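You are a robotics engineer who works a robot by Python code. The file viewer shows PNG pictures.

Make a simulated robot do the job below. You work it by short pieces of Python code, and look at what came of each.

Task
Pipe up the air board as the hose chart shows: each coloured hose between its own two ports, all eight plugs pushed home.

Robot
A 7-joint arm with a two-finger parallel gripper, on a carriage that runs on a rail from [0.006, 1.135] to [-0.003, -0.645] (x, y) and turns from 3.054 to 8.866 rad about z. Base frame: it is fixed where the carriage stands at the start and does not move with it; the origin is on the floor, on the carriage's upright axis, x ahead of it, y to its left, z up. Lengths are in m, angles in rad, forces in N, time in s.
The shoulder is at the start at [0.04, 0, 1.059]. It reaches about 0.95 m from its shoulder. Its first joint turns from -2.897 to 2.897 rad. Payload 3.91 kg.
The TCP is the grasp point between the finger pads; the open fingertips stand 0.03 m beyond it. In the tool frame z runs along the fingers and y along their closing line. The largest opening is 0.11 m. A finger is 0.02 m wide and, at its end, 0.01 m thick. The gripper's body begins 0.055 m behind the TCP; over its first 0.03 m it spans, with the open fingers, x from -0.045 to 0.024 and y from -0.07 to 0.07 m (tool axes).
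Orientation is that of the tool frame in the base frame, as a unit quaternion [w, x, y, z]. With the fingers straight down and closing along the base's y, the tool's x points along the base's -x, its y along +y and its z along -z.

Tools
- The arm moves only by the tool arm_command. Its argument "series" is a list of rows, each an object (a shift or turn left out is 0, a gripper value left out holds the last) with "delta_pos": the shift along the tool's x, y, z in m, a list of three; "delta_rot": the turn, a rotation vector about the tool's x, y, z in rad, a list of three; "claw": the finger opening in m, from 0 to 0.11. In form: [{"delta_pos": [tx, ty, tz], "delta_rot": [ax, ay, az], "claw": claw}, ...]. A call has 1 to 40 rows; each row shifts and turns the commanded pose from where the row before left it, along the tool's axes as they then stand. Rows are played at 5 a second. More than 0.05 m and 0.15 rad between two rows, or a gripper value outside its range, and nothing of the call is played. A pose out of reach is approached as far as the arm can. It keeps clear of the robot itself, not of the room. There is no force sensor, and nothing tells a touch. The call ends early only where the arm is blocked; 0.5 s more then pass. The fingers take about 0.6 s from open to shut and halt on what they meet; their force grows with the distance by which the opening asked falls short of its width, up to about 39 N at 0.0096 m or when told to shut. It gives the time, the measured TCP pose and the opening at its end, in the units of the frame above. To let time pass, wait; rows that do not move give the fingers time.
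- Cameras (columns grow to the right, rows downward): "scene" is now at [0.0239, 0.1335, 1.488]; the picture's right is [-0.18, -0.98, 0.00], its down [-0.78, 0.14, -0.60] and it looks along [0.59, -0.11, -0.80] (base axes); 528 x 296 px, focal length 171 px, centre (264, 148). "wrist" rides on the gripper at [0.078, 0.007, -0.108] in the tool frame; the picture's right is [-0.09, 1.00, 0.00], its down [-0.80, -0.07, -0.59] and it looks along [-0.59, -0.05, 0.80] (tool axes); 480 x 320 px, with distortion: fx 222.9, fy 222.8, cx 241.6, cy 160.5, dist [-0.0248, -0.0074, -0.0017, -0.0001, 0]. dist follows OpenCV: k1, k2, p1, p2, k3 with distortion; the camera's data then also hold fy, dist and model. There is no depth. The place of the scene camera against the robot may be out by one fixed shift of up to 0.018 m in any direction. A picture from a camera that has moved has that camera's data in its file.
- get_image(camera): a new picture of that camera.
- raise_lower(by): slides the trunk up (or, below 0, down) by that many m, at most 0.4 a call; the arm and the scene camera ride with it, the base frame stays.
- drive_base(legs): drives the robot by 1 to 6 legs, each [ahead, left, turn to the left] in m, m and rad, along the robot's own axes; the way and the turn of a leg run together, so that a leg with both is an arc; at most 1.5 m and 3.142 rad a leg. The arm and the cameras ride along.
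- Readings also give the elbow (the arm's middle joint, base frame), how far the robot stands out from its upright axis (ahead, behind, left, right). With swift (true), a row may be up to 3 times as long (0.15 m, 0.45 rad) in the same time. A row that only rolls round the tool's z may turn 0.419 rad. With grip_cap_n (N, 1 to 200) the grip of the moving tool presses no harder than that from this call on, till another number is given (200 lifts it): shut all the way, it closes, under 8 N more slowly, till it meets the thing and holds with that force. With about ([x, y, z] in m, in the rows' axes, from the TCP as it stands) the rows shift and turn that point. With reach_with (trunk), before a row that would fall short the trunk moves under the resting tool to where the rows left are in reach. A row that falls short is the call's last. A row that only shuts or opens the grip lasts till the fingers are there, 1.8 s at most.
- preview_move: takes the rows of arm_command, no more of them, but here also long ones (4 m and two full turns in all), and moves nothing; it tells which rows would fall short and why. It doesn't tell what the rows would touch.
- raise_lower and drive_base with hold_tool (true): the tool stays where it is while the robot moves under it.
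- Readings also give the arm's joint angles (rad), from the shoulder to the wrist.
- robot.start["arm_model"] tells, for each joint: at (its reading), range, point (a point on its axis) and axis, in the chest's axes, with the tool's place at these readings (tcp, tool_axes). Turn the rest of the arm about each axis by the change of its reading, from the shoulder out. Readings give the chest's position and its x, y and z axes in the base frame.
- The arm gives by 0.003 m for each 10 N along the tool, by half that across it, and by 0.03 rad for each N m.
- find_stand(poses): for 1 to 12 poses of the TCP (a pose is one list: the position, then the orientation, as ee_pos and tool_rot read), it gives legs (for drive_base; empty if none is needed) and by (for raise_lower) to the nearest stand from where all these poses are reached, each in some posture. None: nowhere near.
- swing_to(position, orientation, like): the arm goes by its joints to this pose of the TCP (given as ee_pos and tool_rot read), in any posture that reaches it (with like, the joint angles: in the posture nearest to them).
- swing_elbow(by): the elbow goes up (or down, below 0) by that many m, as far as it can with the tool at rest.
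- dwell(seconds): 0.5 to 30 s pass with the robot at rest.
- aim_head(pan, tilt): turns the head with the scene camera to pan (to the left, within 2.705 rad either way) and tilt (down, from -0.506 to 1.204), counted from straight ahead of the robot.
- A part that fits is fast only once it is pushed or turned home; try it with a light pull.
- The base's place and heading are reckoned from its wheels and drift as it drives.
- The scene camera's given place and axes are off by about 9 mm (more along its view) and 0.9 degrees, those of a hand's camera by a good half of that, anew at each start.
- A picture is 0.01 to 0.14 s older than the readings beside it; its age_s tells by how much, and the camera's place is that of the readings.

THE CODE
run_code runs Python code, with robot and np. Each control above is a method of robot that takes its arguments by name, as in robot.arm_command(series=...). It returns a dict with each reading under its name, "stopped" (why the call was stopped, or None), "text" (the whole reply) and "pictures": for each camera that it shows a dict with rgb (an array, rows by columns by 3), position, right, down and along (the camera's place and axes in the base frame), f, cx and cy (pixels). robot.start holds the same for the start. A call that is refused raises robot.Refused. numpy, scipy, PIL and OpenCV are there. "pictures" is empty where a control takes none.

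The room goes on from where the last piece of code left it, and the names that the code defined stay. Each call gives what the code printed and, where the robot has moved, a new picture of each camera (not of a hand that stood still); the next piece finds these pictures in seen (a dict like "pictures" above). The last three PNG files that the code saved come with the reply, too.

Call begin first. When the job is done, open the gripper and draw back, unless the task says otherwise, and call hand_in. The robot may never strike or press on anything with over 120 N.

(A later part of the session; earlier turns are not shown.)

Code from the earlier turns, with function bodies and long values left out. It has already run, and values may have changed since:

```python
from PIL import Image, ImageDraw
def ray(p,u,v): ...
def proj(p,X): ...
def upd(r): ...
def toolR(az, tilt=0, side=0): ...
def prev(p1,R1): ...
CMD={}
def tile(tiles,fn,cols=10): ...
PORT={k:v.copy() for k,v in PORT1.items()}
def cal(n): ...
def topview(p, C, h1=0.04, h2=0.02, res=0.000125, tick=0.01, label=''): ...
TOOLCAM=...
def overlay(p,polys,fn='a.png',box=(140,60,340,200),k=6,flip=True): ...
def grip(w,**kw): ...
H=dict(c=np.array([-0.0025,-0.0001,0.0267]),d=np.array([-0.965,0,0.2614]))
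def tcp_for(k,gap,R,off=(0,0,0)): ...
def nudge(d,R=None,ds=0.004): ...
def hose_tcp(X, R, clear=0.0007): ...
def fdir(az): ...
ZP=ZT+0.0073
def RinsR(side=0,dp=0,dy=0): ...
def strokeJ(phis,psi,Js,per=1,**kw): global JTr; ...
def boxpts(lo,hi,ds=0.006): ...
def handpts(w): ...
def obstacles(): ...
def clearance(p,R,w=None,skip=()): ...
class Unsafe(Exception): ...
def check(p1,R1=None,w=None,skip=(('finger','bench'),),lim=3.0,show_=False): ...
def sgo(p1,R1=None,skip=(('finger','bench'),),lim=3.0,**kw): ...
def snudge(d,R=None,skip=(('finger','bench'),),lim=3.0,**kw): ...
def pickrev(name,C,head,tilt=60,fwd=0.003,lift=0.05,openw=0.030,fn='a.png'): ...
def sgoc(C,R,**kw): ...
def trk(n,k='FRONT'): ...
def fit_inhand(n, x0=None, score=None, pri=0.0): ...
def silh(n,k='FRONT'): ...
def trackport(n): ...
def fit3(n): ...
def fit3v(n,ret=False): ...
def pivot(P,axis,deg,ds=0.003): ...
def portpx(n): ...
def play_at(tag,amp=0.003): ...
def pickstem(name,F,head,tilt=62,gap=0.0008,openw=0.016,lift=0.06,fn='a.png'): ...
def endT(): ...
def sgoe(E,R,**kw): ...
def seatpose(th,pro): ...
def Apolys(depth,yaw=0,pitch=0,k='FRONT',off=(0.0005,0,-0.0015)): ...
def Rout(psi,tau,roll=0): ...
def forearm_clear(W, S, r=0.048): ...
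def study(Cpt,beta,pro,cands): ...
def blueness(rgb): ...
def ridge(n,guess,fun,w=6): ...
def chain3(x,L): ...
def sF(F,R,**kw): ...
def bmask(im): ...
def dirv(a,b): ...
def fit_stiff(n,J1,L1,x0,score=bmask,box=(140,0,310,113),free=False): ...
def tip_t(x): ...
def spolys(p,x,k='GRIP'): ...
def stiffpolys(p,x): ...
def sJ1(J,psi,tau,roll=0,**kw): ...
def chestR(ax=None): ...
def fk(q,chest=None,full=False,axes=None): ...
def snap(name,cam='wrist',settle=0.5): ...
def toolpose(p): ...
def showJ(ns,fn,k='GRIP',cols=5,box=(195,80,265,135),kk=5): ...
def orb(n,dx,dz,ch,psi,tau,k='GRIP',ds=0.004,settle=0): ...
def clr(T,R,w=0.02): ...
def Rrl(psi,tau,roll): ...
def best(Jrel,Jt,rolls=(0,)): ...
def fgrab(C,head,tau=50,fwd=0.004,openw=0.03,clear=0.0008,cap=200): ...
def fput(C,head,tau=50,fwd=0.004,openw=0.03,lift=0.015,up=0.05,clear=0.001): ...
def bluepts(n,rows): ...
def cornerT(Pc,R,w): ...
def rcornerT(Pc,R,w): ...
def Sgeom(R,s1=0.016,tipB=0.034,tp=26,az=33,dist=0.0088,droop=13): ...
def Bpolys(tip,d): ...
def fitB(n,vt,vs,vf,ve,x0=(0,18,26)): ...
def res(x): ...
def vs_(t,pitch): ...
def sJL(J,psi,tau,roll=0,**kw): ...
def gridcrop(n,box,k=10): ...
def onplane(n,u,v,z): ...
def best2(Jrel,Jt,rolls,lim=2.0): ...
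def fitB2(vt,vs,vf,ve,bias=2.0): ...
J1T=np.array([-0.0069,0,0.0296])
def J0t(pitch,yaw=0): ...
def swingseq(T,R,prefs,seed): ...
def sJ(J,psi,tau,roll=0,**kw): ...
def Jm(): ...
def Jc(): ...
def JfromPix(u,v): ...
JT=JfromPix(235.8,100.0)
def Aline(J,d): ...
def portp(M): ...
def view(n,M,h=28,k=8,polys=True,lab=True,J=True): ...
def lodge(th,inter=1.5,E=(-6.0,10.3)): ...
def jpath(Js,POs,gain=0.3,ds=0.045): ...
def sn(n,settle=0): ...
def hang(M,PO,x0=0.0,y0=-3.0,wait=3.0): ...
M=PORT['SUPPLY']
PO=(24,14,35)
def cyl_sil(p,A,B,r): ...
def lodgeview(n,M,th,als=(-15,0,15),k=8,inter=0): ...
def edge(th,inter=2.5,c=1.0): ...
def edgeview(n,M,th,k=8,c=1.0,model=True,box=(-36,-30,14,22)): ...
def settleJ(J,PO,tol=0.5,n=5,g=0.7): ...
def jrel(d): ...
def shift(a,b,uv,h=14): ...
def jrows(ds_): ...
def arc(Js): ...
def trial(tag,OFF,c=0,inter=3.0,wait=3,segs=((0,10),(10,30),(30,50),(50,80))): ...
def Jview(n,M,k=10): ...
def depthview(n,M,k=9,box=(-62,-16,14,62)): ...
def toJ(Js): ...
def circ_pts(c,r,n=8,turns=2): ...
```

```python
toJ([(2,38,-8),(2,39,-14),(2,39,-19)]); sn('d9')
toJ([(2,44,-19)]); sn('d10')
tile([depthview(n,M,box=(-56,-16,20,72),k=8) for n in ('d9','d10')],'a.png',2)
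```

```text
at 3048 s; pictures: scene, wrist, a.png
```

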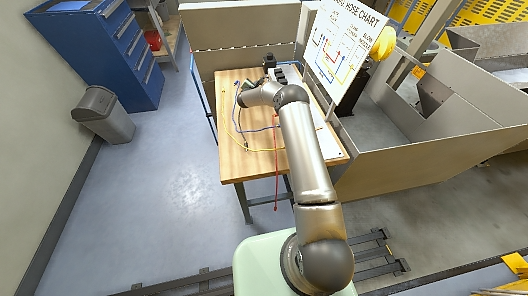

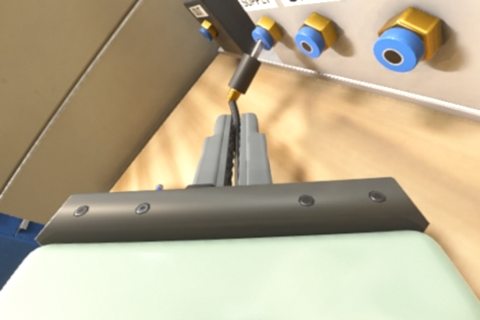

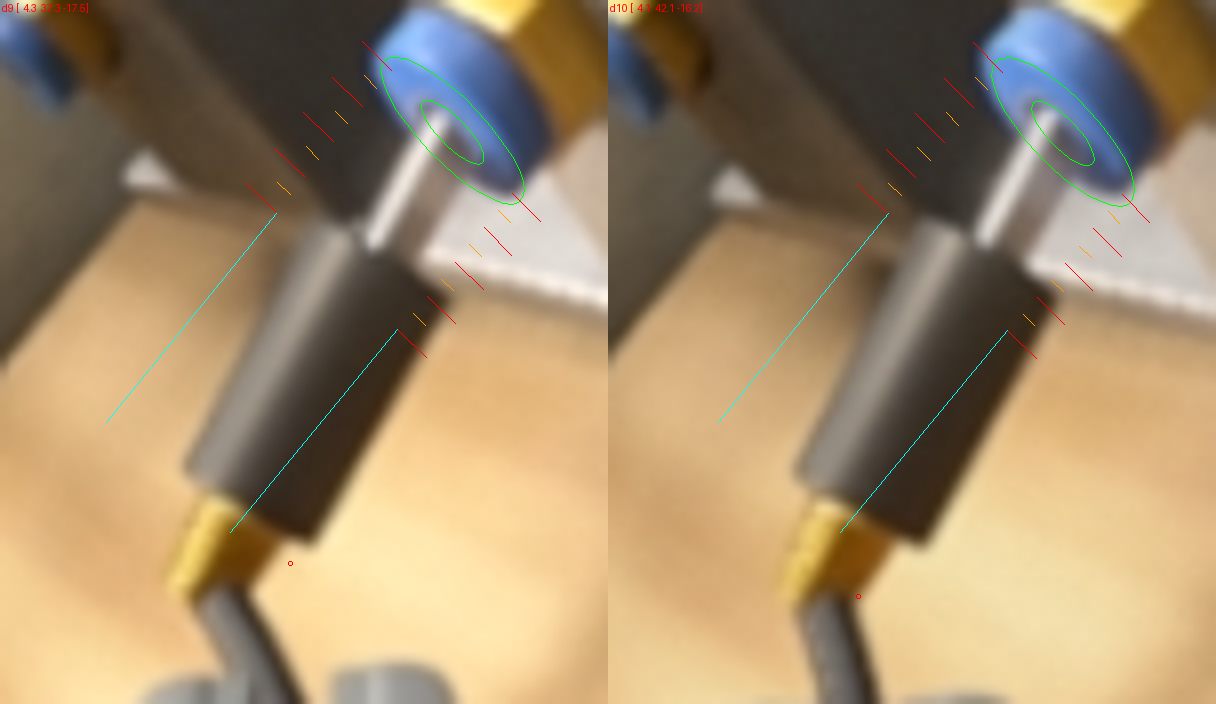

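```python
toJ([(2,47,-19)]); sn('d11')
toJ([(2,49,-19)]); sn('d12')
tile([depthview(n,M,box=(-56,-16,20,76),k=8) for n in ('d11','d12')],'a.png',2)
```

```text
at 3050 s; pictures: scene, wrist, a.png
```

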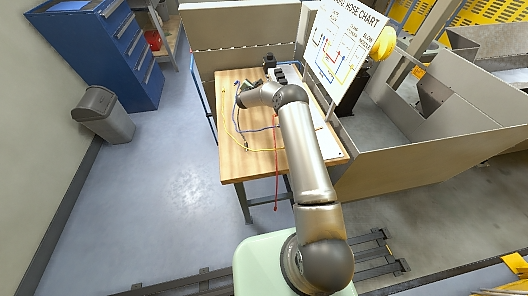

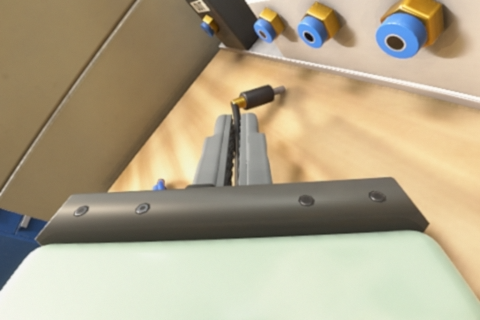

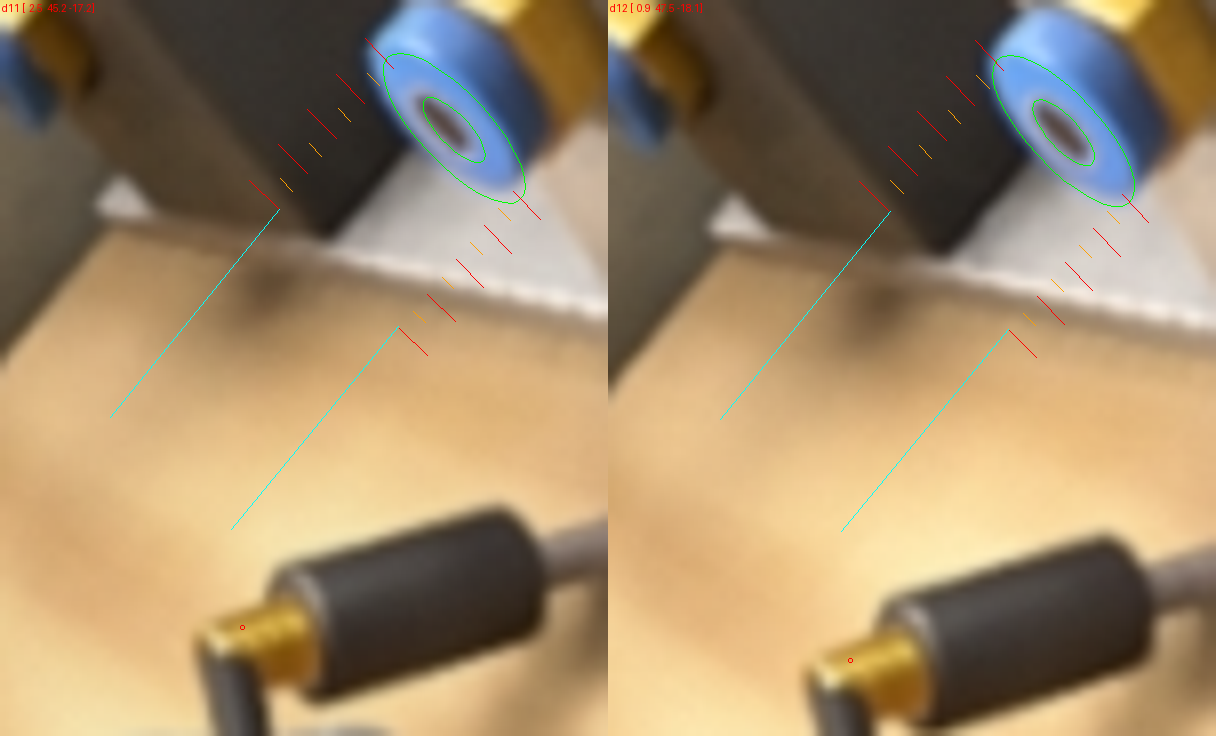

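```python
jpath([M+[0,0.045,0.03],M+[0,0.035,0.055]],[PO]*2,ds=0.015); upd(robot.dwell(seconds=2)); sn('y4')
JT_old=JT.copy(); print(TOOLCAM['position'])
tile([gridcrop('y3',(218,85,262,125),16),gridcrop('y4',(218,85,262,125),16)],'a.png',2)
```

```text
[ 0.074   0.0107 -0.1099]
at 3055 s; pictures: scene, wrist, a.png
```

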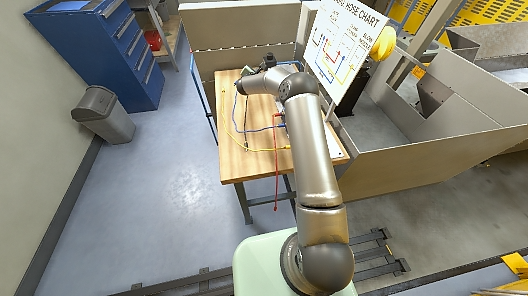

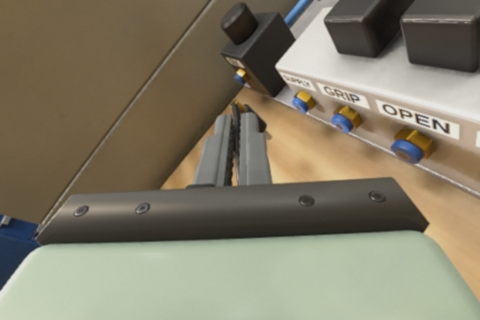

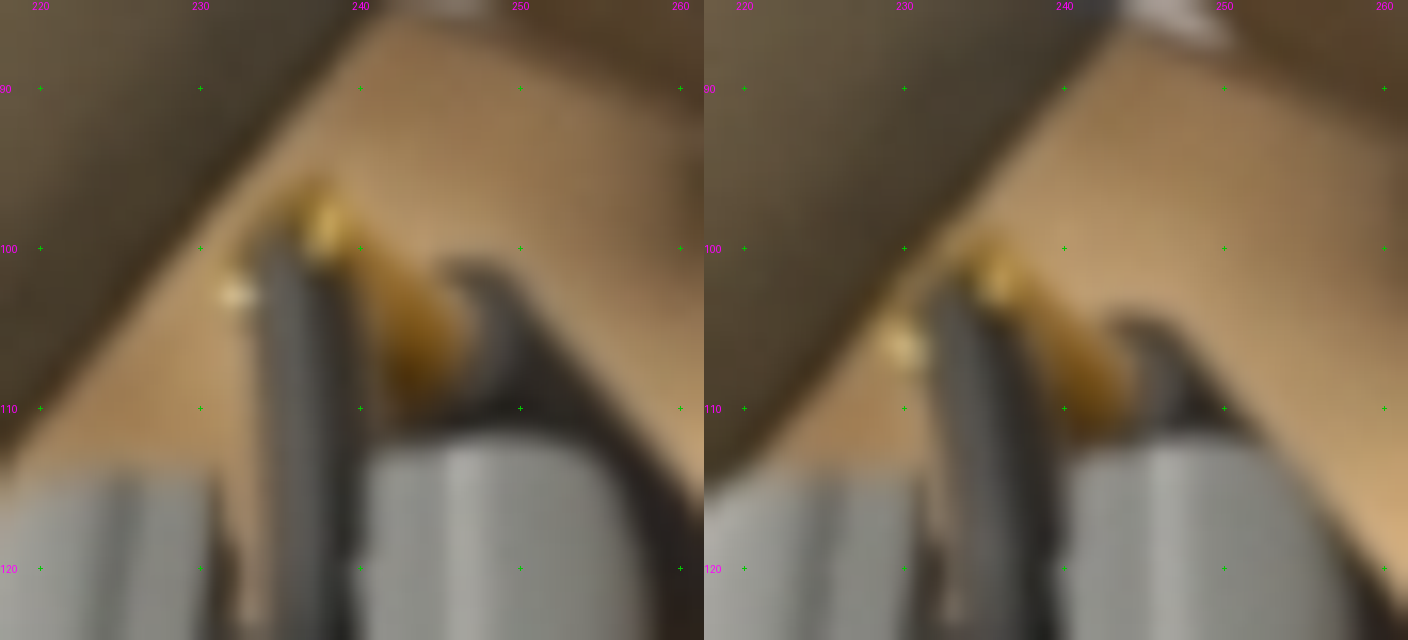

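```python
R=Rout(*PO); o,r_=ray(TOOLCAM,235.3,101.3)
s=((R@JT_old)[0]-0.003-(R@o)[0])/(R@r_)[0]; Jo=o+s*r_; print('old true',Jo,(R@(Jo-JT_old)*1000).round(1))
LK=np.linalg.norm(Jo-J1T); print(LK); JT=JfromPix(233.2,104.8); print('new',JT,(R@(JT-Jo)*1000).round(1))
def tomouth(tag,x0=0.0,y0=-0.7,inter=5.5,wait=3,zl=-18.5):
    hang(M,PO,x0=x0,y0=y0,wait=0.5); OFF=np.array([x0,y0,0])/1000
    s=edge(0,-1.5,0); nudge(0.7*(M+OFF+s-Jm())); upd(robot.dwell(seconds=wait)); sn(tag+'a'); ims=[edgeview(tag+'a',M,0,c=0)]
    arc([s,edge(0,inter,0)]); sn(tag+'b'); ims.append(edgeview(tag+'b',M,0,c=0))
    for a,b in ((0,30),(30,60),(60,90)):
        arc([edge(th,inter,0) for th in range(a,b+1,10)]); sn(tag+str(b)); ims.append(edgeview(tag+str(b),M,b,c=0))
    return ims
ims=tomouth('k'); tile(ims,'a.png',3); print(((Jc()-M)*1000).round(1))
```

```text
old true [ 0.0079 -0.0016  0.0581] [-3.   1.4  1.2]
0.032114975224065014
new [ 0.0046 -0.0037  0.0593] [ 2.3  2.9 -1.8]
[-0.1 44.5  9.2]
at 3070 s; pictures: scene, wrist, a.png
```

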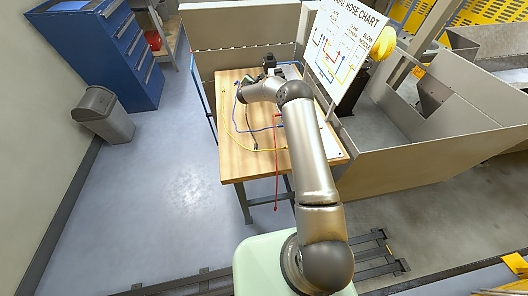

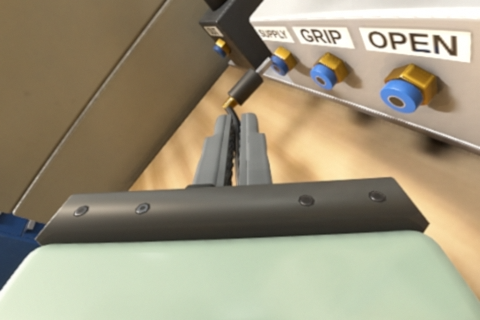

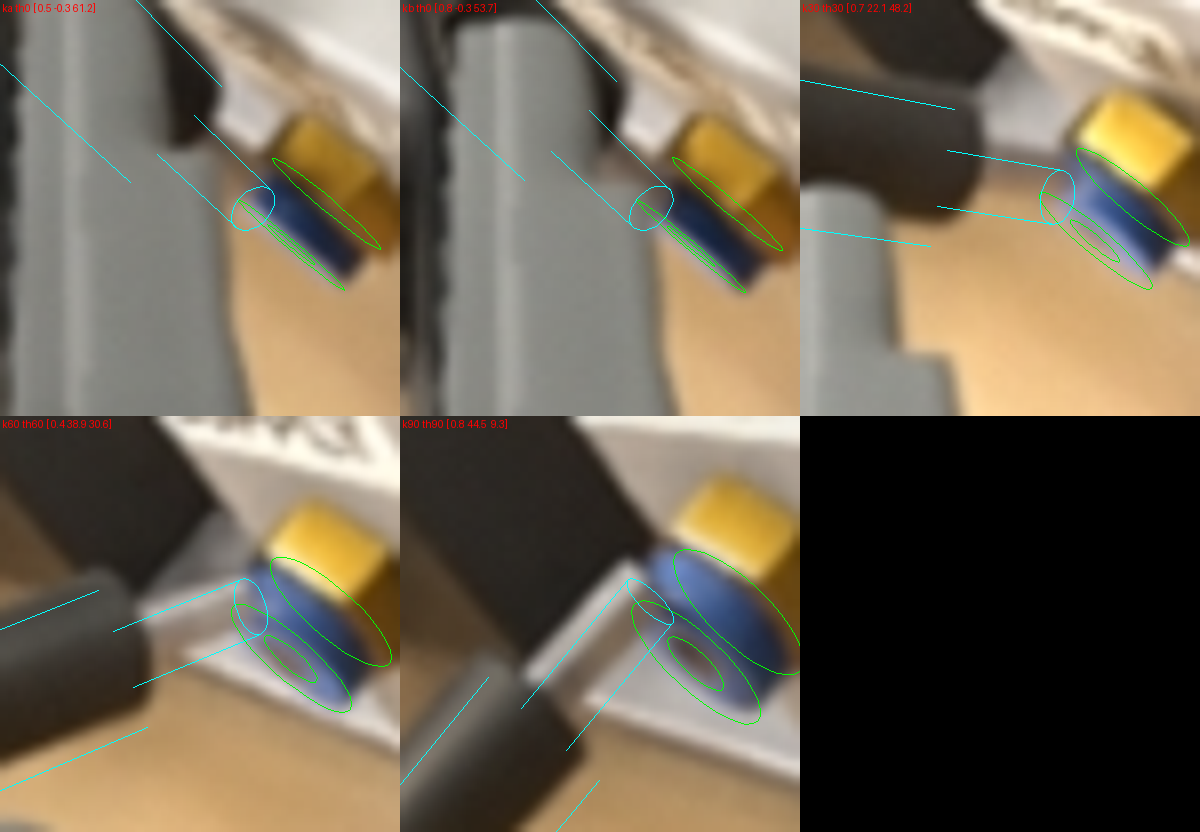

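```python
toJ([(0,48.3,6),(0,48.0,-5),(0,46.0,-18.0)]); sn('k1')
tile([depthview(n,M,box=(-56,-16,20,76),k=8) for n in ('k1',)],'a.png',1)
```

```text
at 3071 s; pictures: scene, wrist, a.png
```

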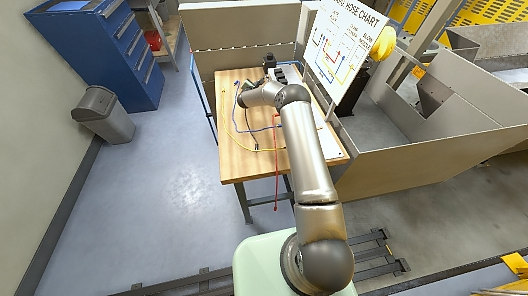

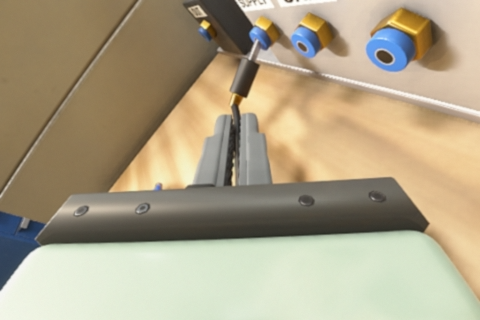

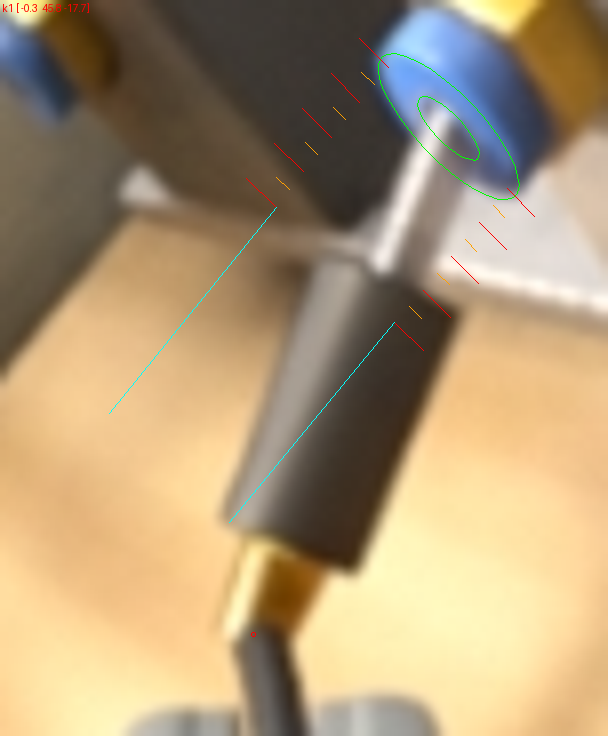

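```python
def wview(n,M,k=8,box=(-52,-14,16,78)):
    p=cal(n); J=p['t']+p['Rt']@JT
    pl=portp(M)[:2]+[(np.array([J+[0,-0.004,0],J+[0,0.004,0]]),(255,0,0)),(np.array([J+[0,0,-0.004],J+[0,0,0.004]]),(0,0,255)),(np.array([J+[0,0.004,0]]),(255,0,0)),(np.array([J+[0,0,0.004]]),(0,0,255))]
    for a in (0,10,20):
        t=np.radians(a); u=np.array([0,np.cos(t),-np.sin(t)]); tip=M+[0,-0.003,0]
        pl+=[(np.array([tip+u*s]),(0,255,255)) for s in (0.016,0.042,0.051)]
    uv=proj(p,M)[0].round().astype(int)
    im=overlay(p,pl,None,box=(uv[0]+box[0],uv[1]+box[1],uv[0]+box[2],uv[1]+box[3]),k=k,flip=False)
    ImageDraw.Draw(im).text((2,2),'%s %s'%(n,((J-M)*1000).round(1)),fill=(255,0,0)); return im
toJ([(0,45,-11),(0,43,-4),(0,41,-1)]); sn('k2')
toJ([(0,41.5,-6),(0,41.5,-11),(0,41,-16)]); sn('k3')
toJ([(0,43.5,-16)]); sn('k4')
tile([wview(n,M) for n in ('k2','k3','k4')],'a.png',3)
```

```text
at 3074 s; pictures: scene, wrist, a.png
```

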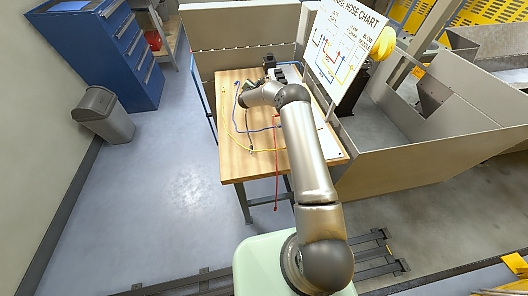

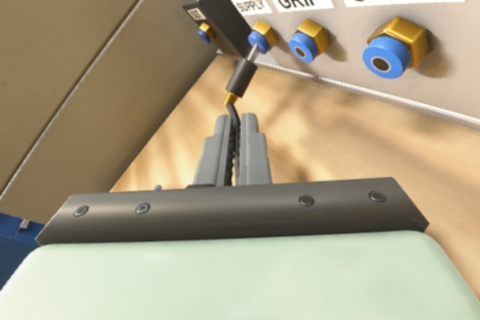

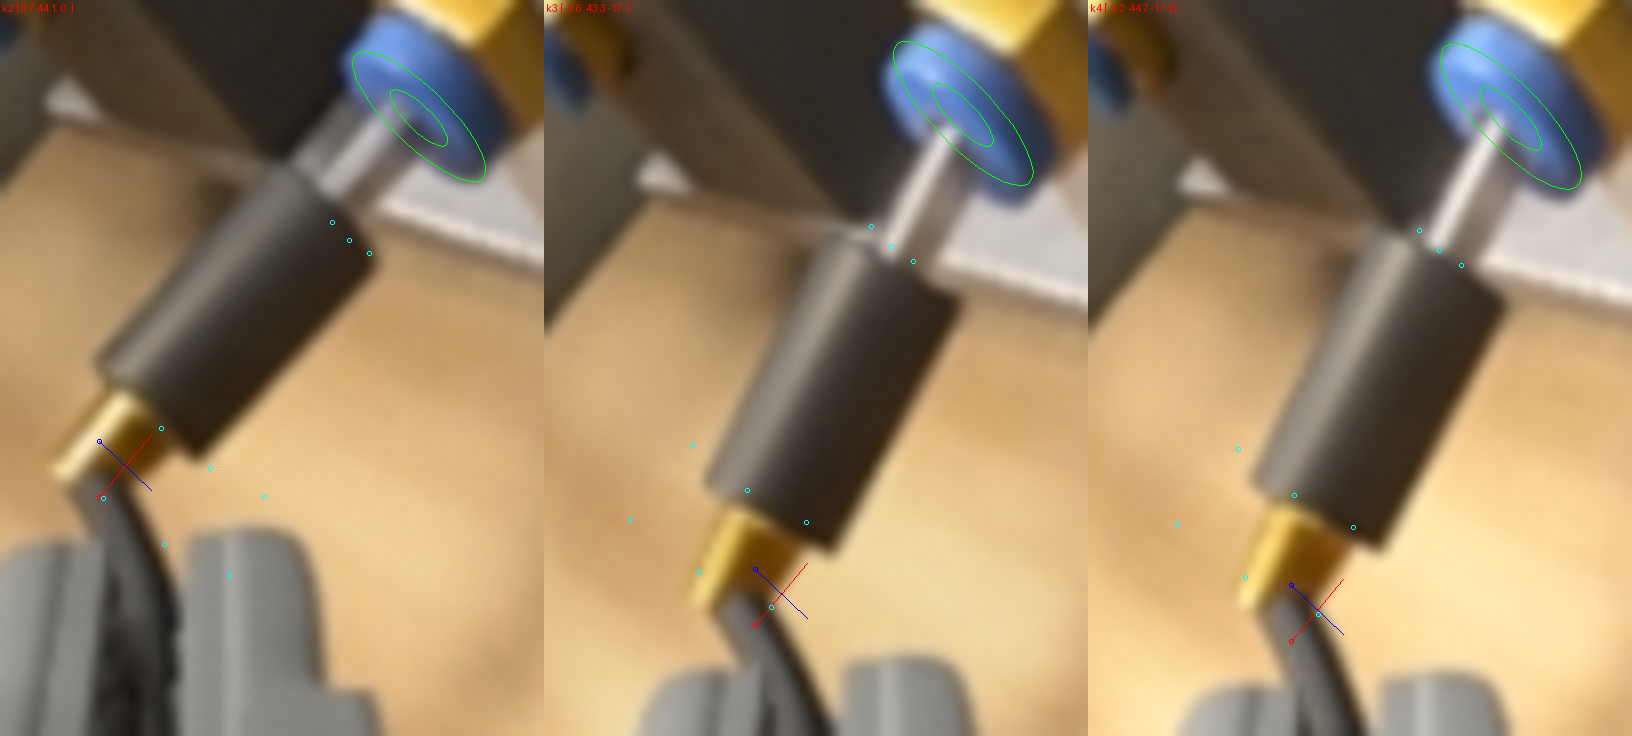

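```python
for i,y in enumerate((44.7,45.9,47.1)):
    toJ([(0,y,-16)]); upd(robot.dwell(seconds=2)); sn('k%d'%(5+i))
tile([wview(n,M) for n in ('k5','k6','k7')],'a.png',3)
```

```text
at 3084 s; pictures: scene, wrist, a.png
```

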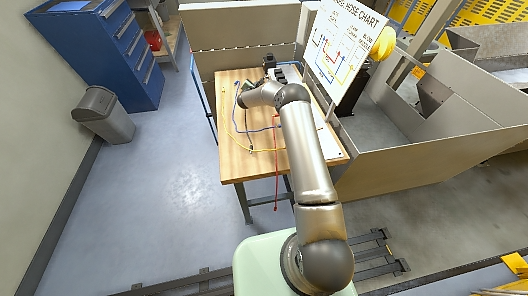

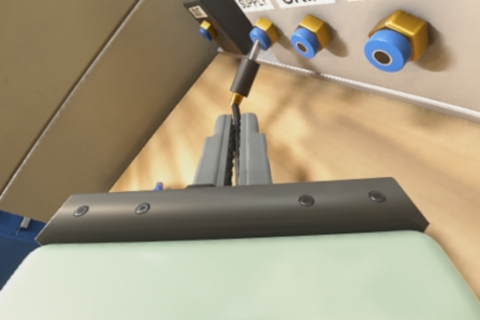

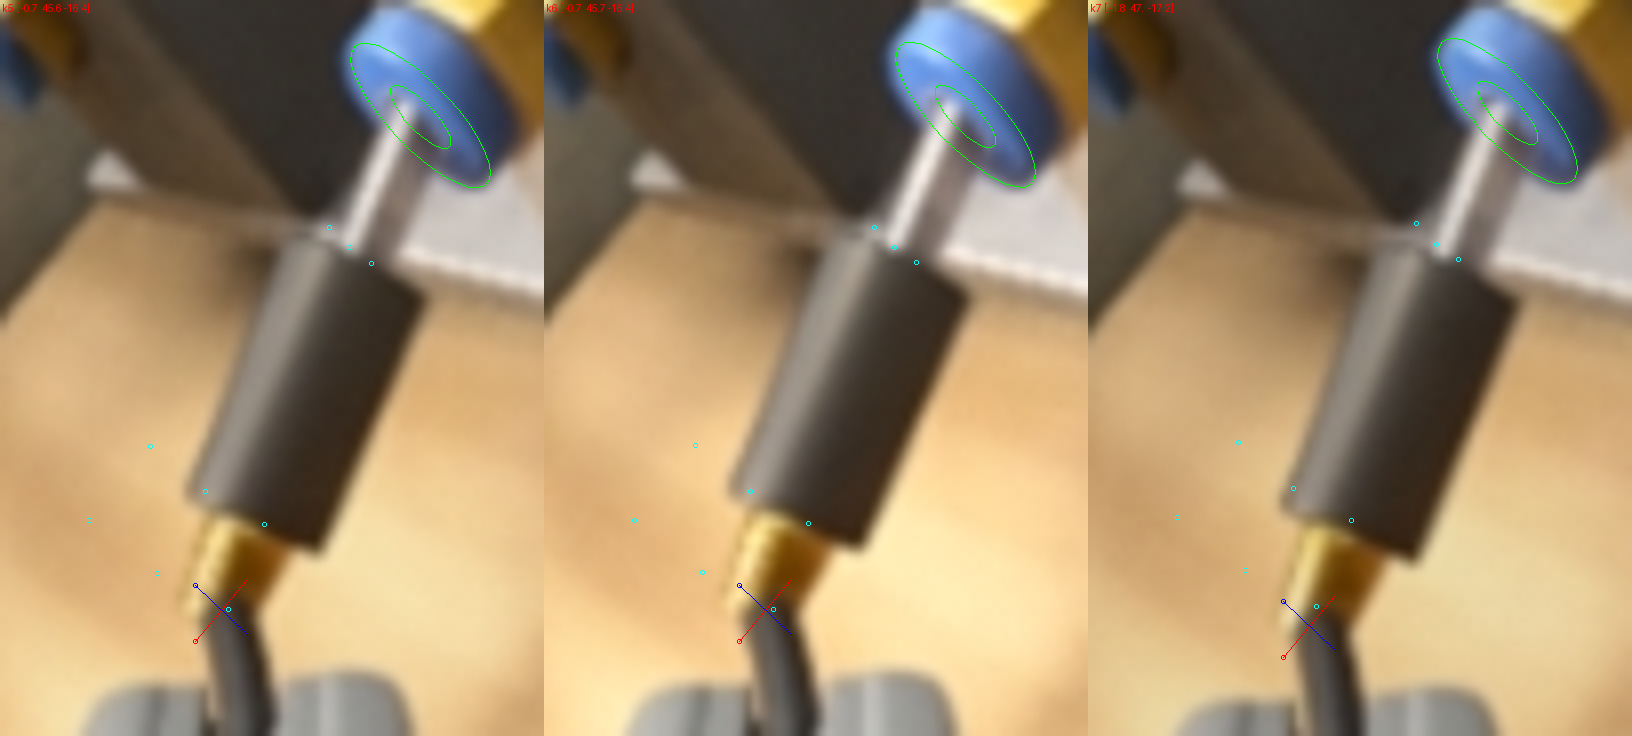

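```python
toJ([(0,46,-13),(0,45,-8),(0,43,-3),(0,42,-2)]); sn('m1')
toJ([(0,30,-3),(0,42,-2)]); sn('m2')
toJ([(0,24,-3),(0,38,-2)]); sn('m3')
tile([depthview(n,M,k=7) for n in ('m1','m2','m3')],'a.png',3)
```

```text
at 3087 s; pictures: scene, wrist, a.png
```

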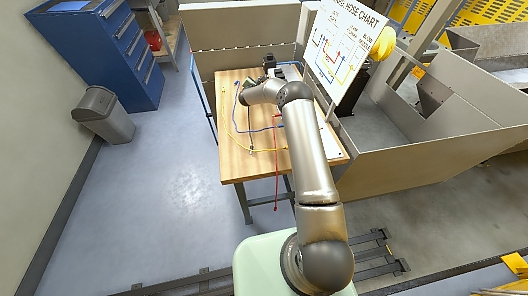

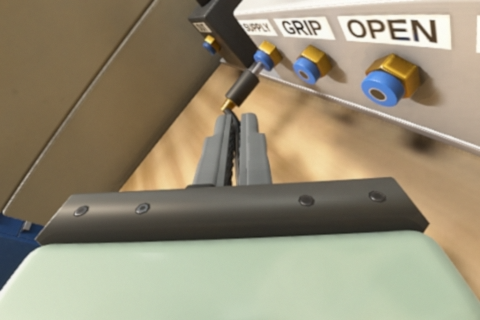

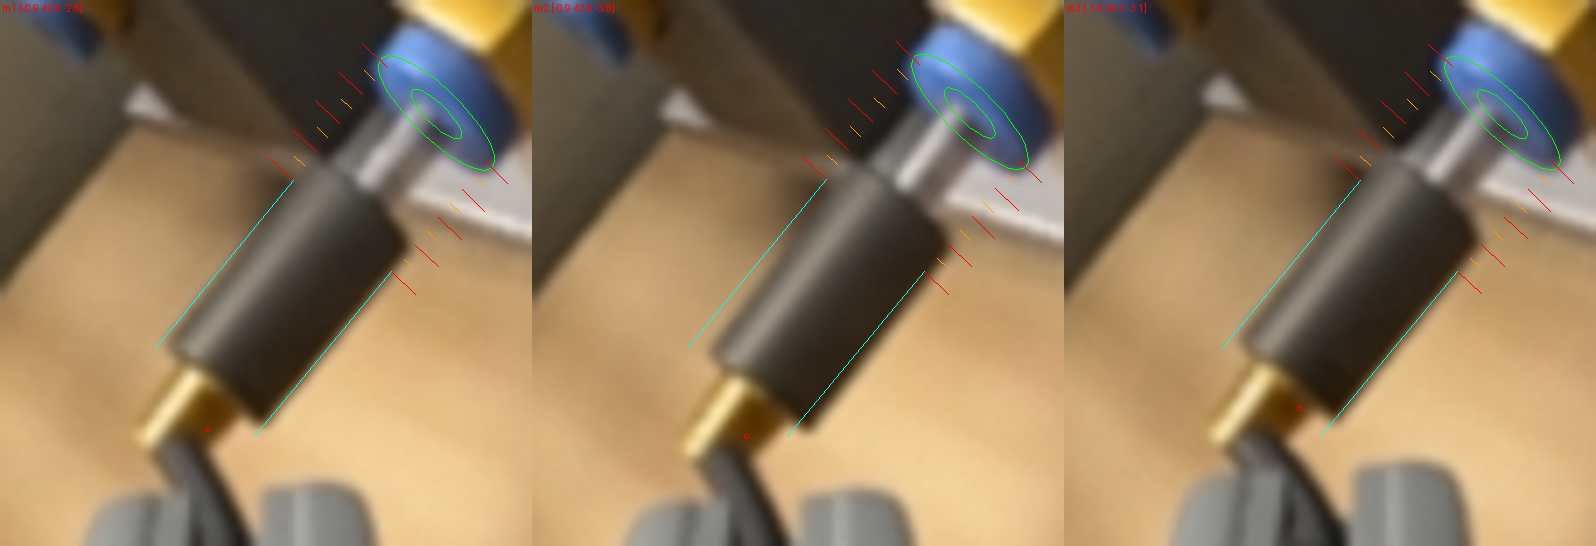

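```python
toJ([(0,26,-3)]); sn('m4')
toJ([(0,21,-3)]); sn('m5')
tile([depthview(n,M,k=9) for n in ('m4','m5')],'a.png',2)
```

```text
at 3088 s; pictures: scene, wrist, a.png
```

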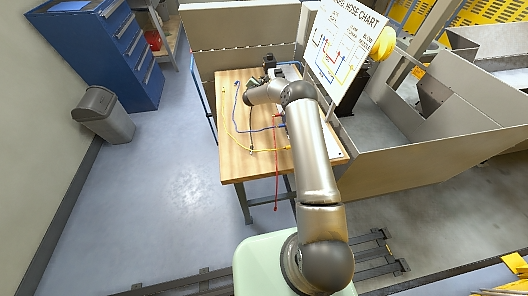

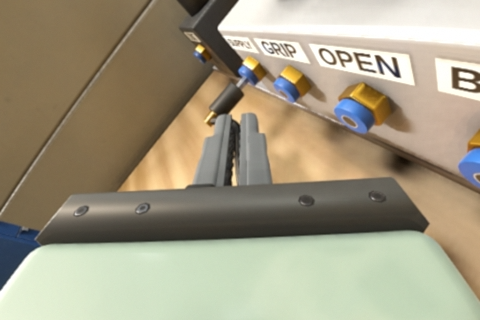

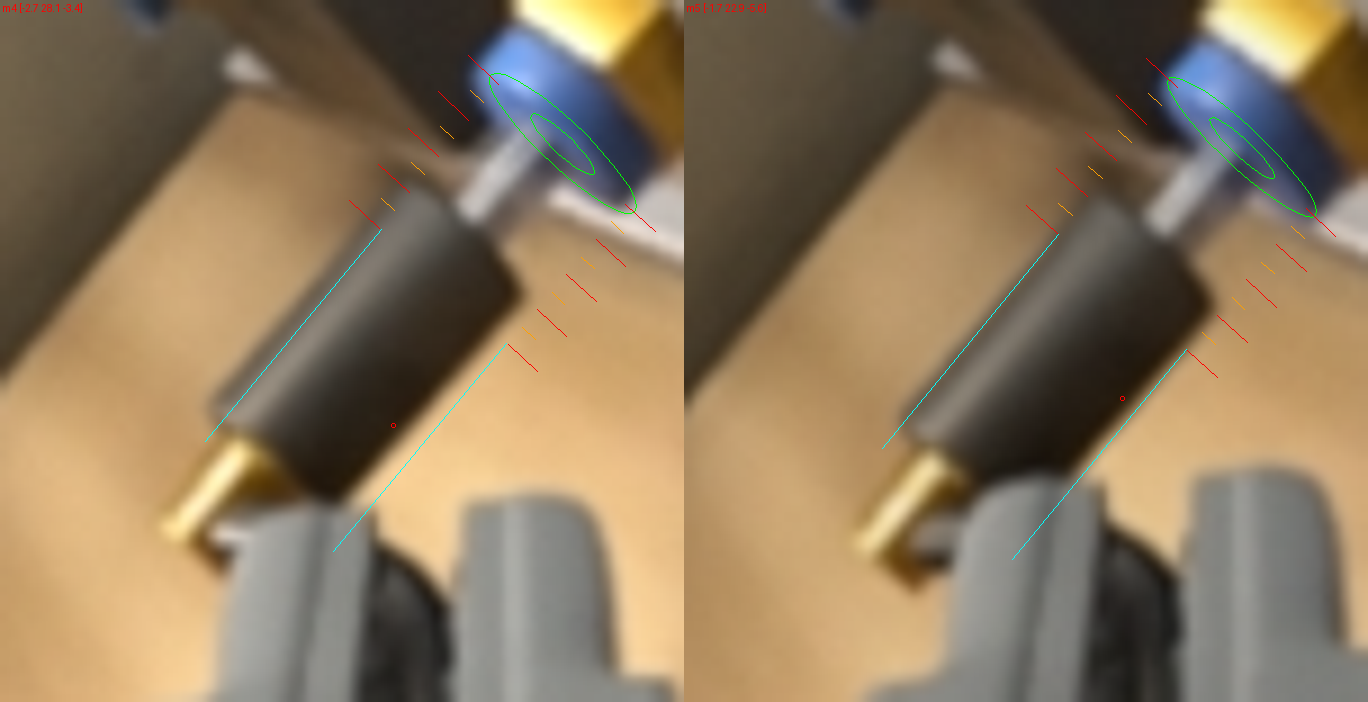

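```python
toJ([(0,26,-3),(0,30,-3)]); sn('m6')
def spiral(c,r0,r1,turns,n=10):
    N=int(turns*n); return [(c[0]+(r0+(r1-r0)*i/N)*np.cos(2*np.pi*i/n),c[1],c[2]+(r0+(r1-r0)*i/N)*np.sin(2*np.pi*i/n)) for i in range(N+1)]
pts=spiral((0,29,-3),10,0,6)
toJ(pts[:30]); toJ(pts[30:]); sn('m7')
tile([depthview(n,M,k=9) for n in ('m6','m7')],'a.png',2)
```

```text
at 3102 s; pictures: scene, wrist, a.png
```

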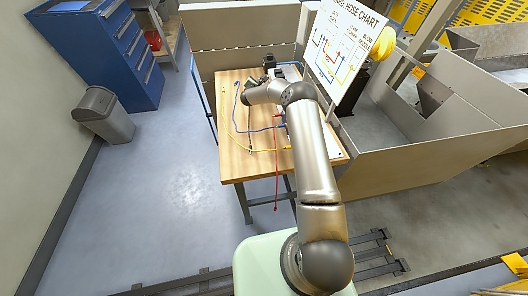

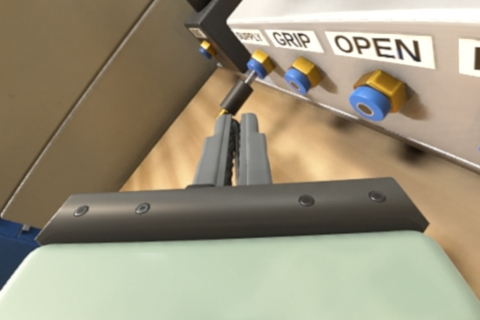

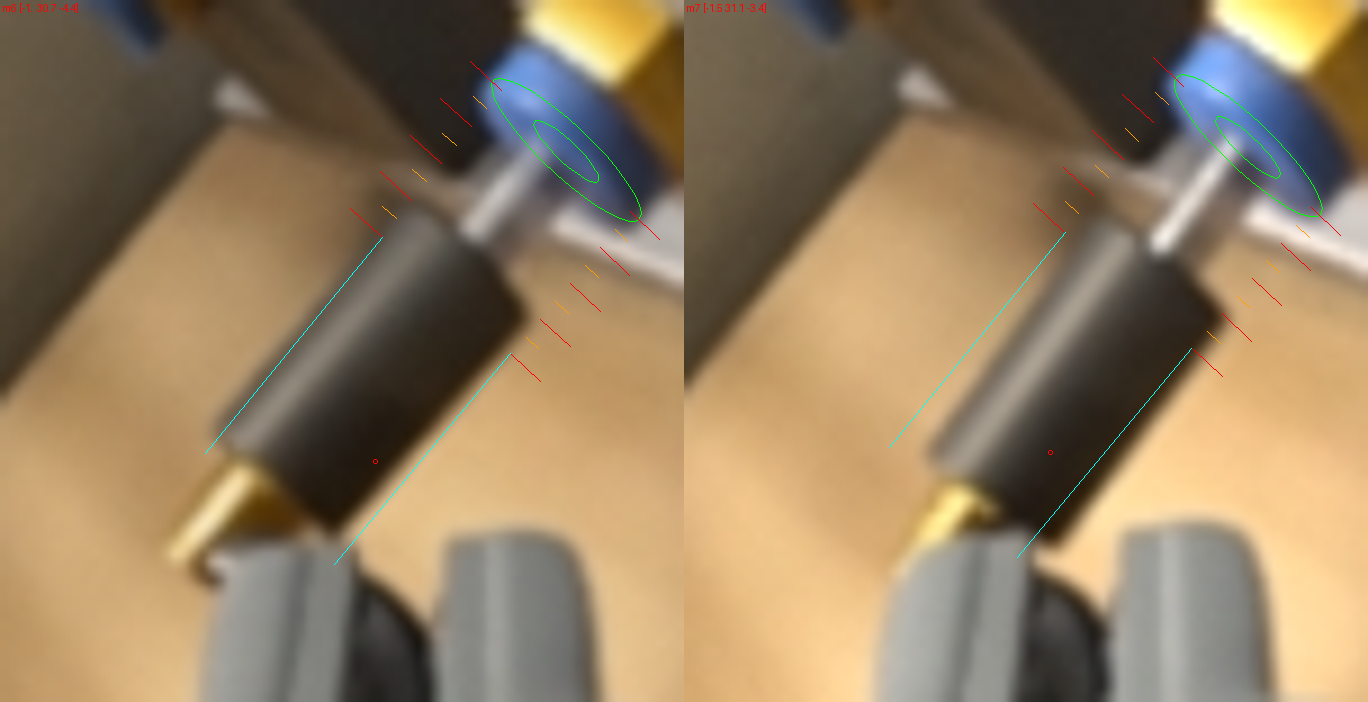

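```python
ns=[]
for y in (35,40,44):
    toJ([(0,y,-3)]); sn('n%d'%y)
toJ([(0,55,10),(0,60,40)]); upd(robot.dwell(seconds=2)); sn('n9')
tile([gridcrop(n,(205,75,275,135),8) for n in ns],'a.png',2)
```

```text
at 3107 s; pictures: scene, wrist, a.png
```

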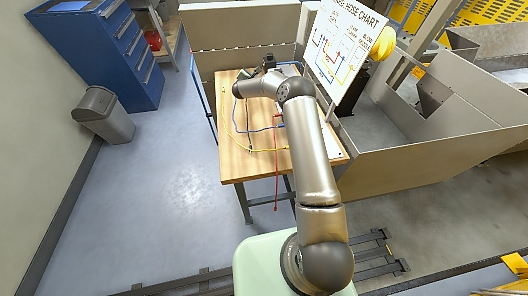

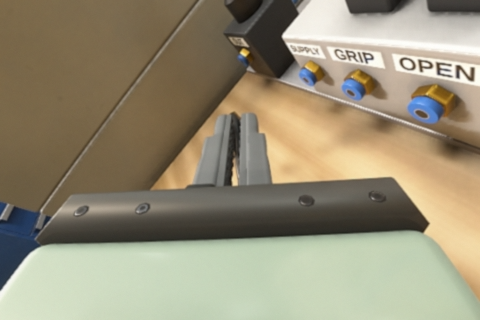

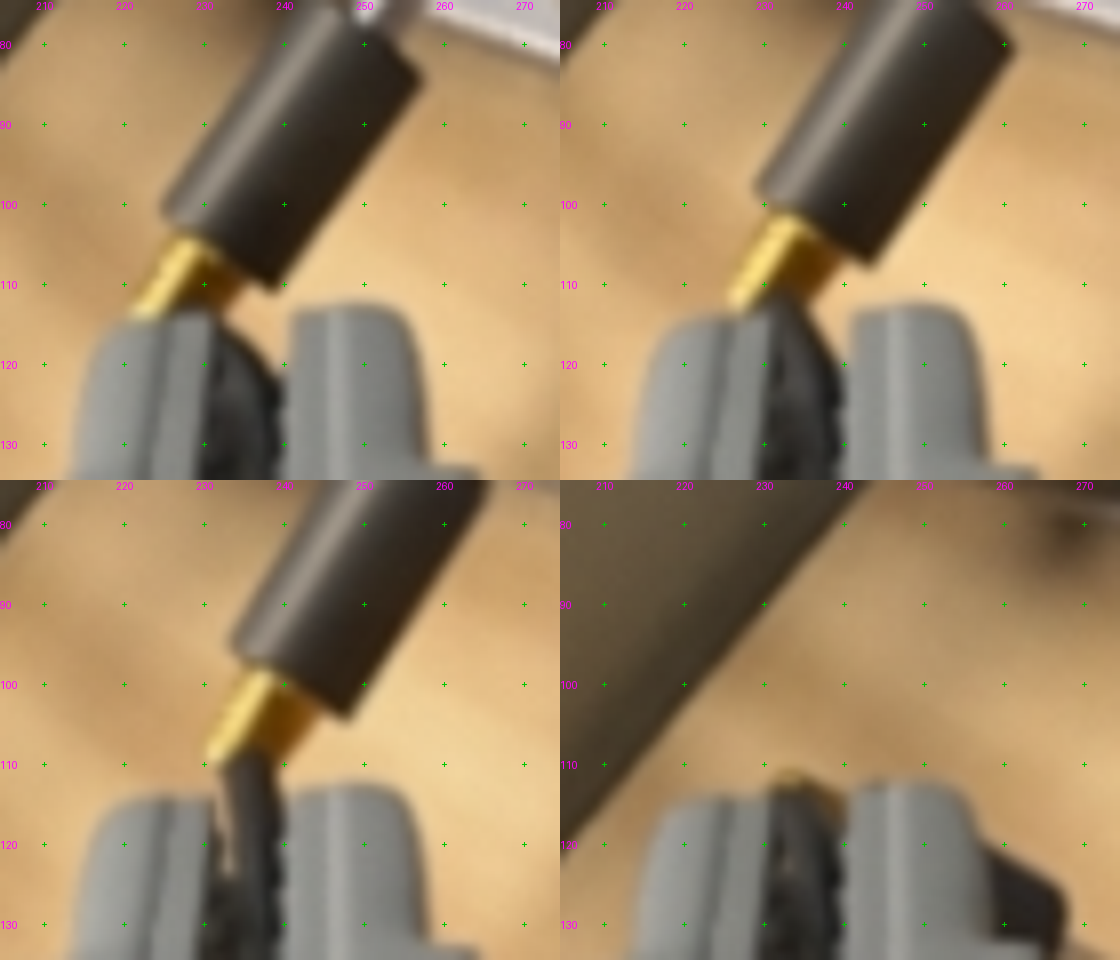

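```python
JT=JfromPix(234,114); print(JT)
```

```text
[-0.0042 -0.004   0.0613]
at 3107 s; pictures: none, as the robot has not moved
```

```python
sJ([0.925,-0.03,0.90],10,40,0,ds=0.02,da=0.12)
upd(robot.dwell(seconds=1.5))
sJ([0.915,-0.03,0.851],10,40,0); sJ([0.905,-0.029,0.845],10,40,0); sJ([0.885,-0.026,0.832],10,40,0); sJ([0.872,-0.024,0.812],10,40,0); sJ([0.870,-0.024,0.807],10,40,0)
snap('q0'); grip(0.03); sgo(CMD['p']+[-0.005,0,0.03],ds=0.01)
sgo([0.84,-0.0,0.93],Rout(0,62),ds=0.02); snap('q1')
topview(cal('q1'),np.array([0.90,0.02,ZP]),0.13,0.13,0.0003,0.02).save('a.png')
```

```text
at 3124 s; pictures: scene, wrist, a.png
```

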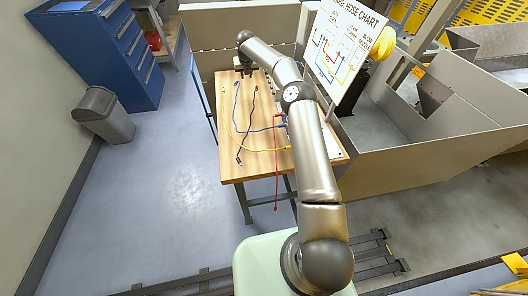

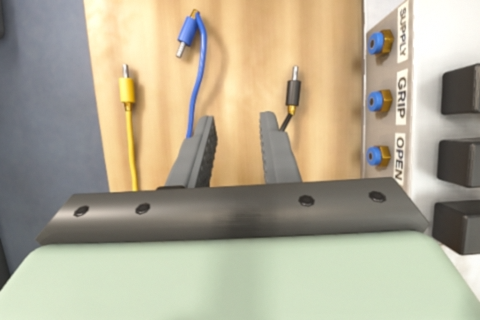

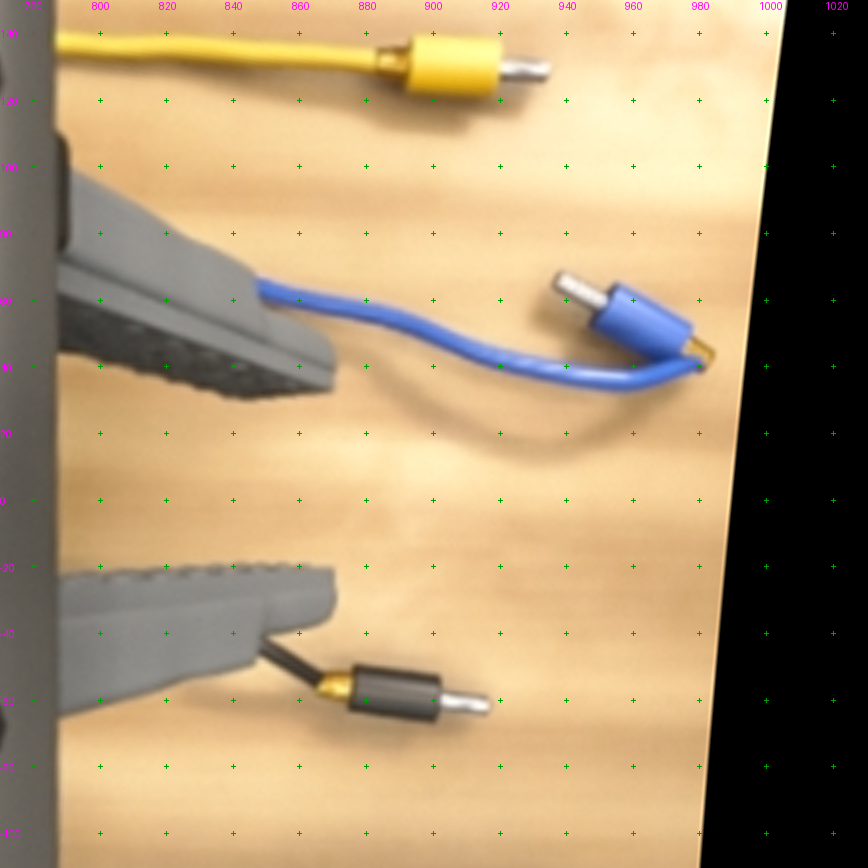

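```python
print({k:v.round(4) for k,v in PORT.items()})
C=np.array([0.8885,-0.058,ZP]); head=-7
for tilt in (60,50,40):
    R=toolR(head+180,-tilt); T=hose_tcp(C+0.003*fdir(head),R,0.0007); print(tilt,clearance(T,R,0.03,skip=(('finger','bench'),))[:2],(T-0.205*R[:,2]).round(3))
```

```text
{'INLET': array([ 0.4147, -0.1209,  0.8503]), 'REAR': array([ 0.5351, -0.1213,  0.8503]), 'FRONT': array([ 0.605 , -0.121 ,  0.8505]), 'BLOW': array([ 0.7703, -0.122 ,  0.8502]), 'OPEN': array([ 0.8203, -0.1218,  0.8502]), 'GRIP': array([ 0.8702, -0.122 ,  0.8502]), 'SUPPLY': array([ 0.9202, -0.1221,  0.8502]), 'OUT': array([ 1.0518, -0.1241,  0.8507])}
60 [(12.9, 'body', 'bench'), (13.6, 'body', 'cOPEN')] [ 0.694 -0.034  0.925]
50 [(13.2, 'body', 'cOPEN'), (19.6, 'body', 'cBLOW')] [ 0.719 -0.037  0.958]
40 [(13.1, 'body', 'cOPEN'), (25.4, 'body', 'cGRIP')] [ 0.749 -0.041  0.985]
at 3124 s; pictures: none, as the robot has not moved
```

```python
R=toolR(head+180,-40); T=hose_tcp(C+0.003*fdir(head),R,0.0007)
print(prev(T+[0,0,0.022],R))
sgo(T+[0,0,0.04],R,ds=0.02,claw=0.03); snap('q2')
topview(cal('q2'),C,0.04,0.03,0.000125,0.01).save('a.png')
```

```text
every row is in reach
at 3126 s; pictures: scene, wrist, a.png
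```

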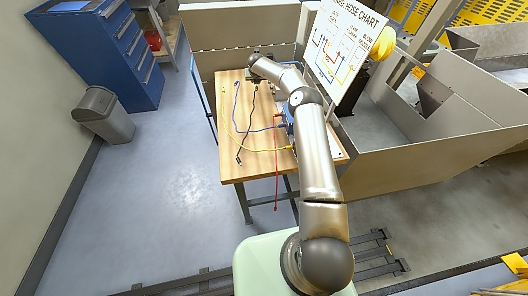

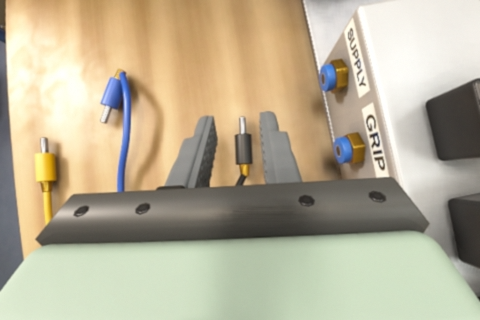

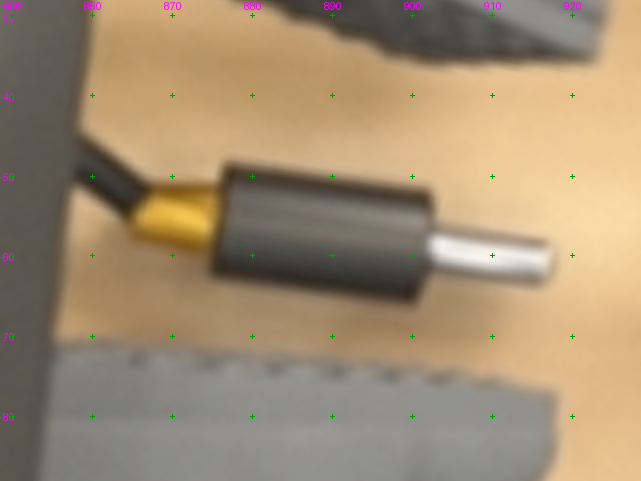

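```python
pickrev('ba',[0.8886,-0.057],-7.5,tilt=40,fwd=0.0,lift=0.06)
H['c']-=0.0008*H['d']
for k in ('OPEN','GRIP','SUPPLY'):
  for side in (-35,-45,-55,-65):
    R=RinsR(side); T=tcp_for(k,-0.016,R); print(k,side,clearance(T,R,0.015)[:1],(T-0.205*R[:,2]).round(3),prev(tcp_for(k,0.014,R),R)[:60])
```

```text
clear at grasp [(15.0, 'body', 'cOPEN'), (27.7, 'body', 'valve')]
w 0.0137
c [-0.0054  0.0001  0.0256] d [0.7668 0.001  0.6419]
OPEN -35 [(0.0, 'finger', 'cOPEN')] [0.717 0.035 0.998] every row is in reach
OPEN -45 [(0.3, 'finger', 'cOPEN')] [0.693 0.035 0.978] every row is in reach
OPEN -55 [(0.2, 'finger', 'cOPEN')] [0.673 0.035 0.953] every row is in reach
OPEN -65 [(-0.4, 'finger', 'cOPEN')] [0.657 0.035 0.926] every row is in reach
GRIP -35 [(0.0, 'finger', 'cGRIP')] [0.767 0.034 0.998] every row is in reach
GRIP -45 [(0.3, 'finger', 'cGRIP')] [0.743 0.034 0.978] every row is in reach
GRIP -55 [(0.2, 'finger', 'cGRIP')] [0.723 0.034 0.953] every row is in reach
GRIP -65 [(-0.4, 'finger', 'cGRIP')] [0.707 0.035 0.926] every row is in reach
SUPPLY -35 [(0.0, 'finger', 'cSUPPLY')] [0.817 0.034 0.998] would fall short: row 5, 6 (row 5: the arm is stretched; sho
SUPPLY -45 [(0.3, 'finger', 'cSUPPLY')] [0.793 0.034 0.978] would fall short: row 6 (row 6: the arm is stretched; short 
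SUPPLY -55 [(0.2, 'finger', 'cSUPPLY')] [0.773 0.034 0.953] every row is in reach
SUPPLY -65 [(-0.4, 'finger', 'cSUPPLY')] [0.757 0.034 0.926] every row is in reach
at 3132 s; pictures: scene, wrist, a.png
```

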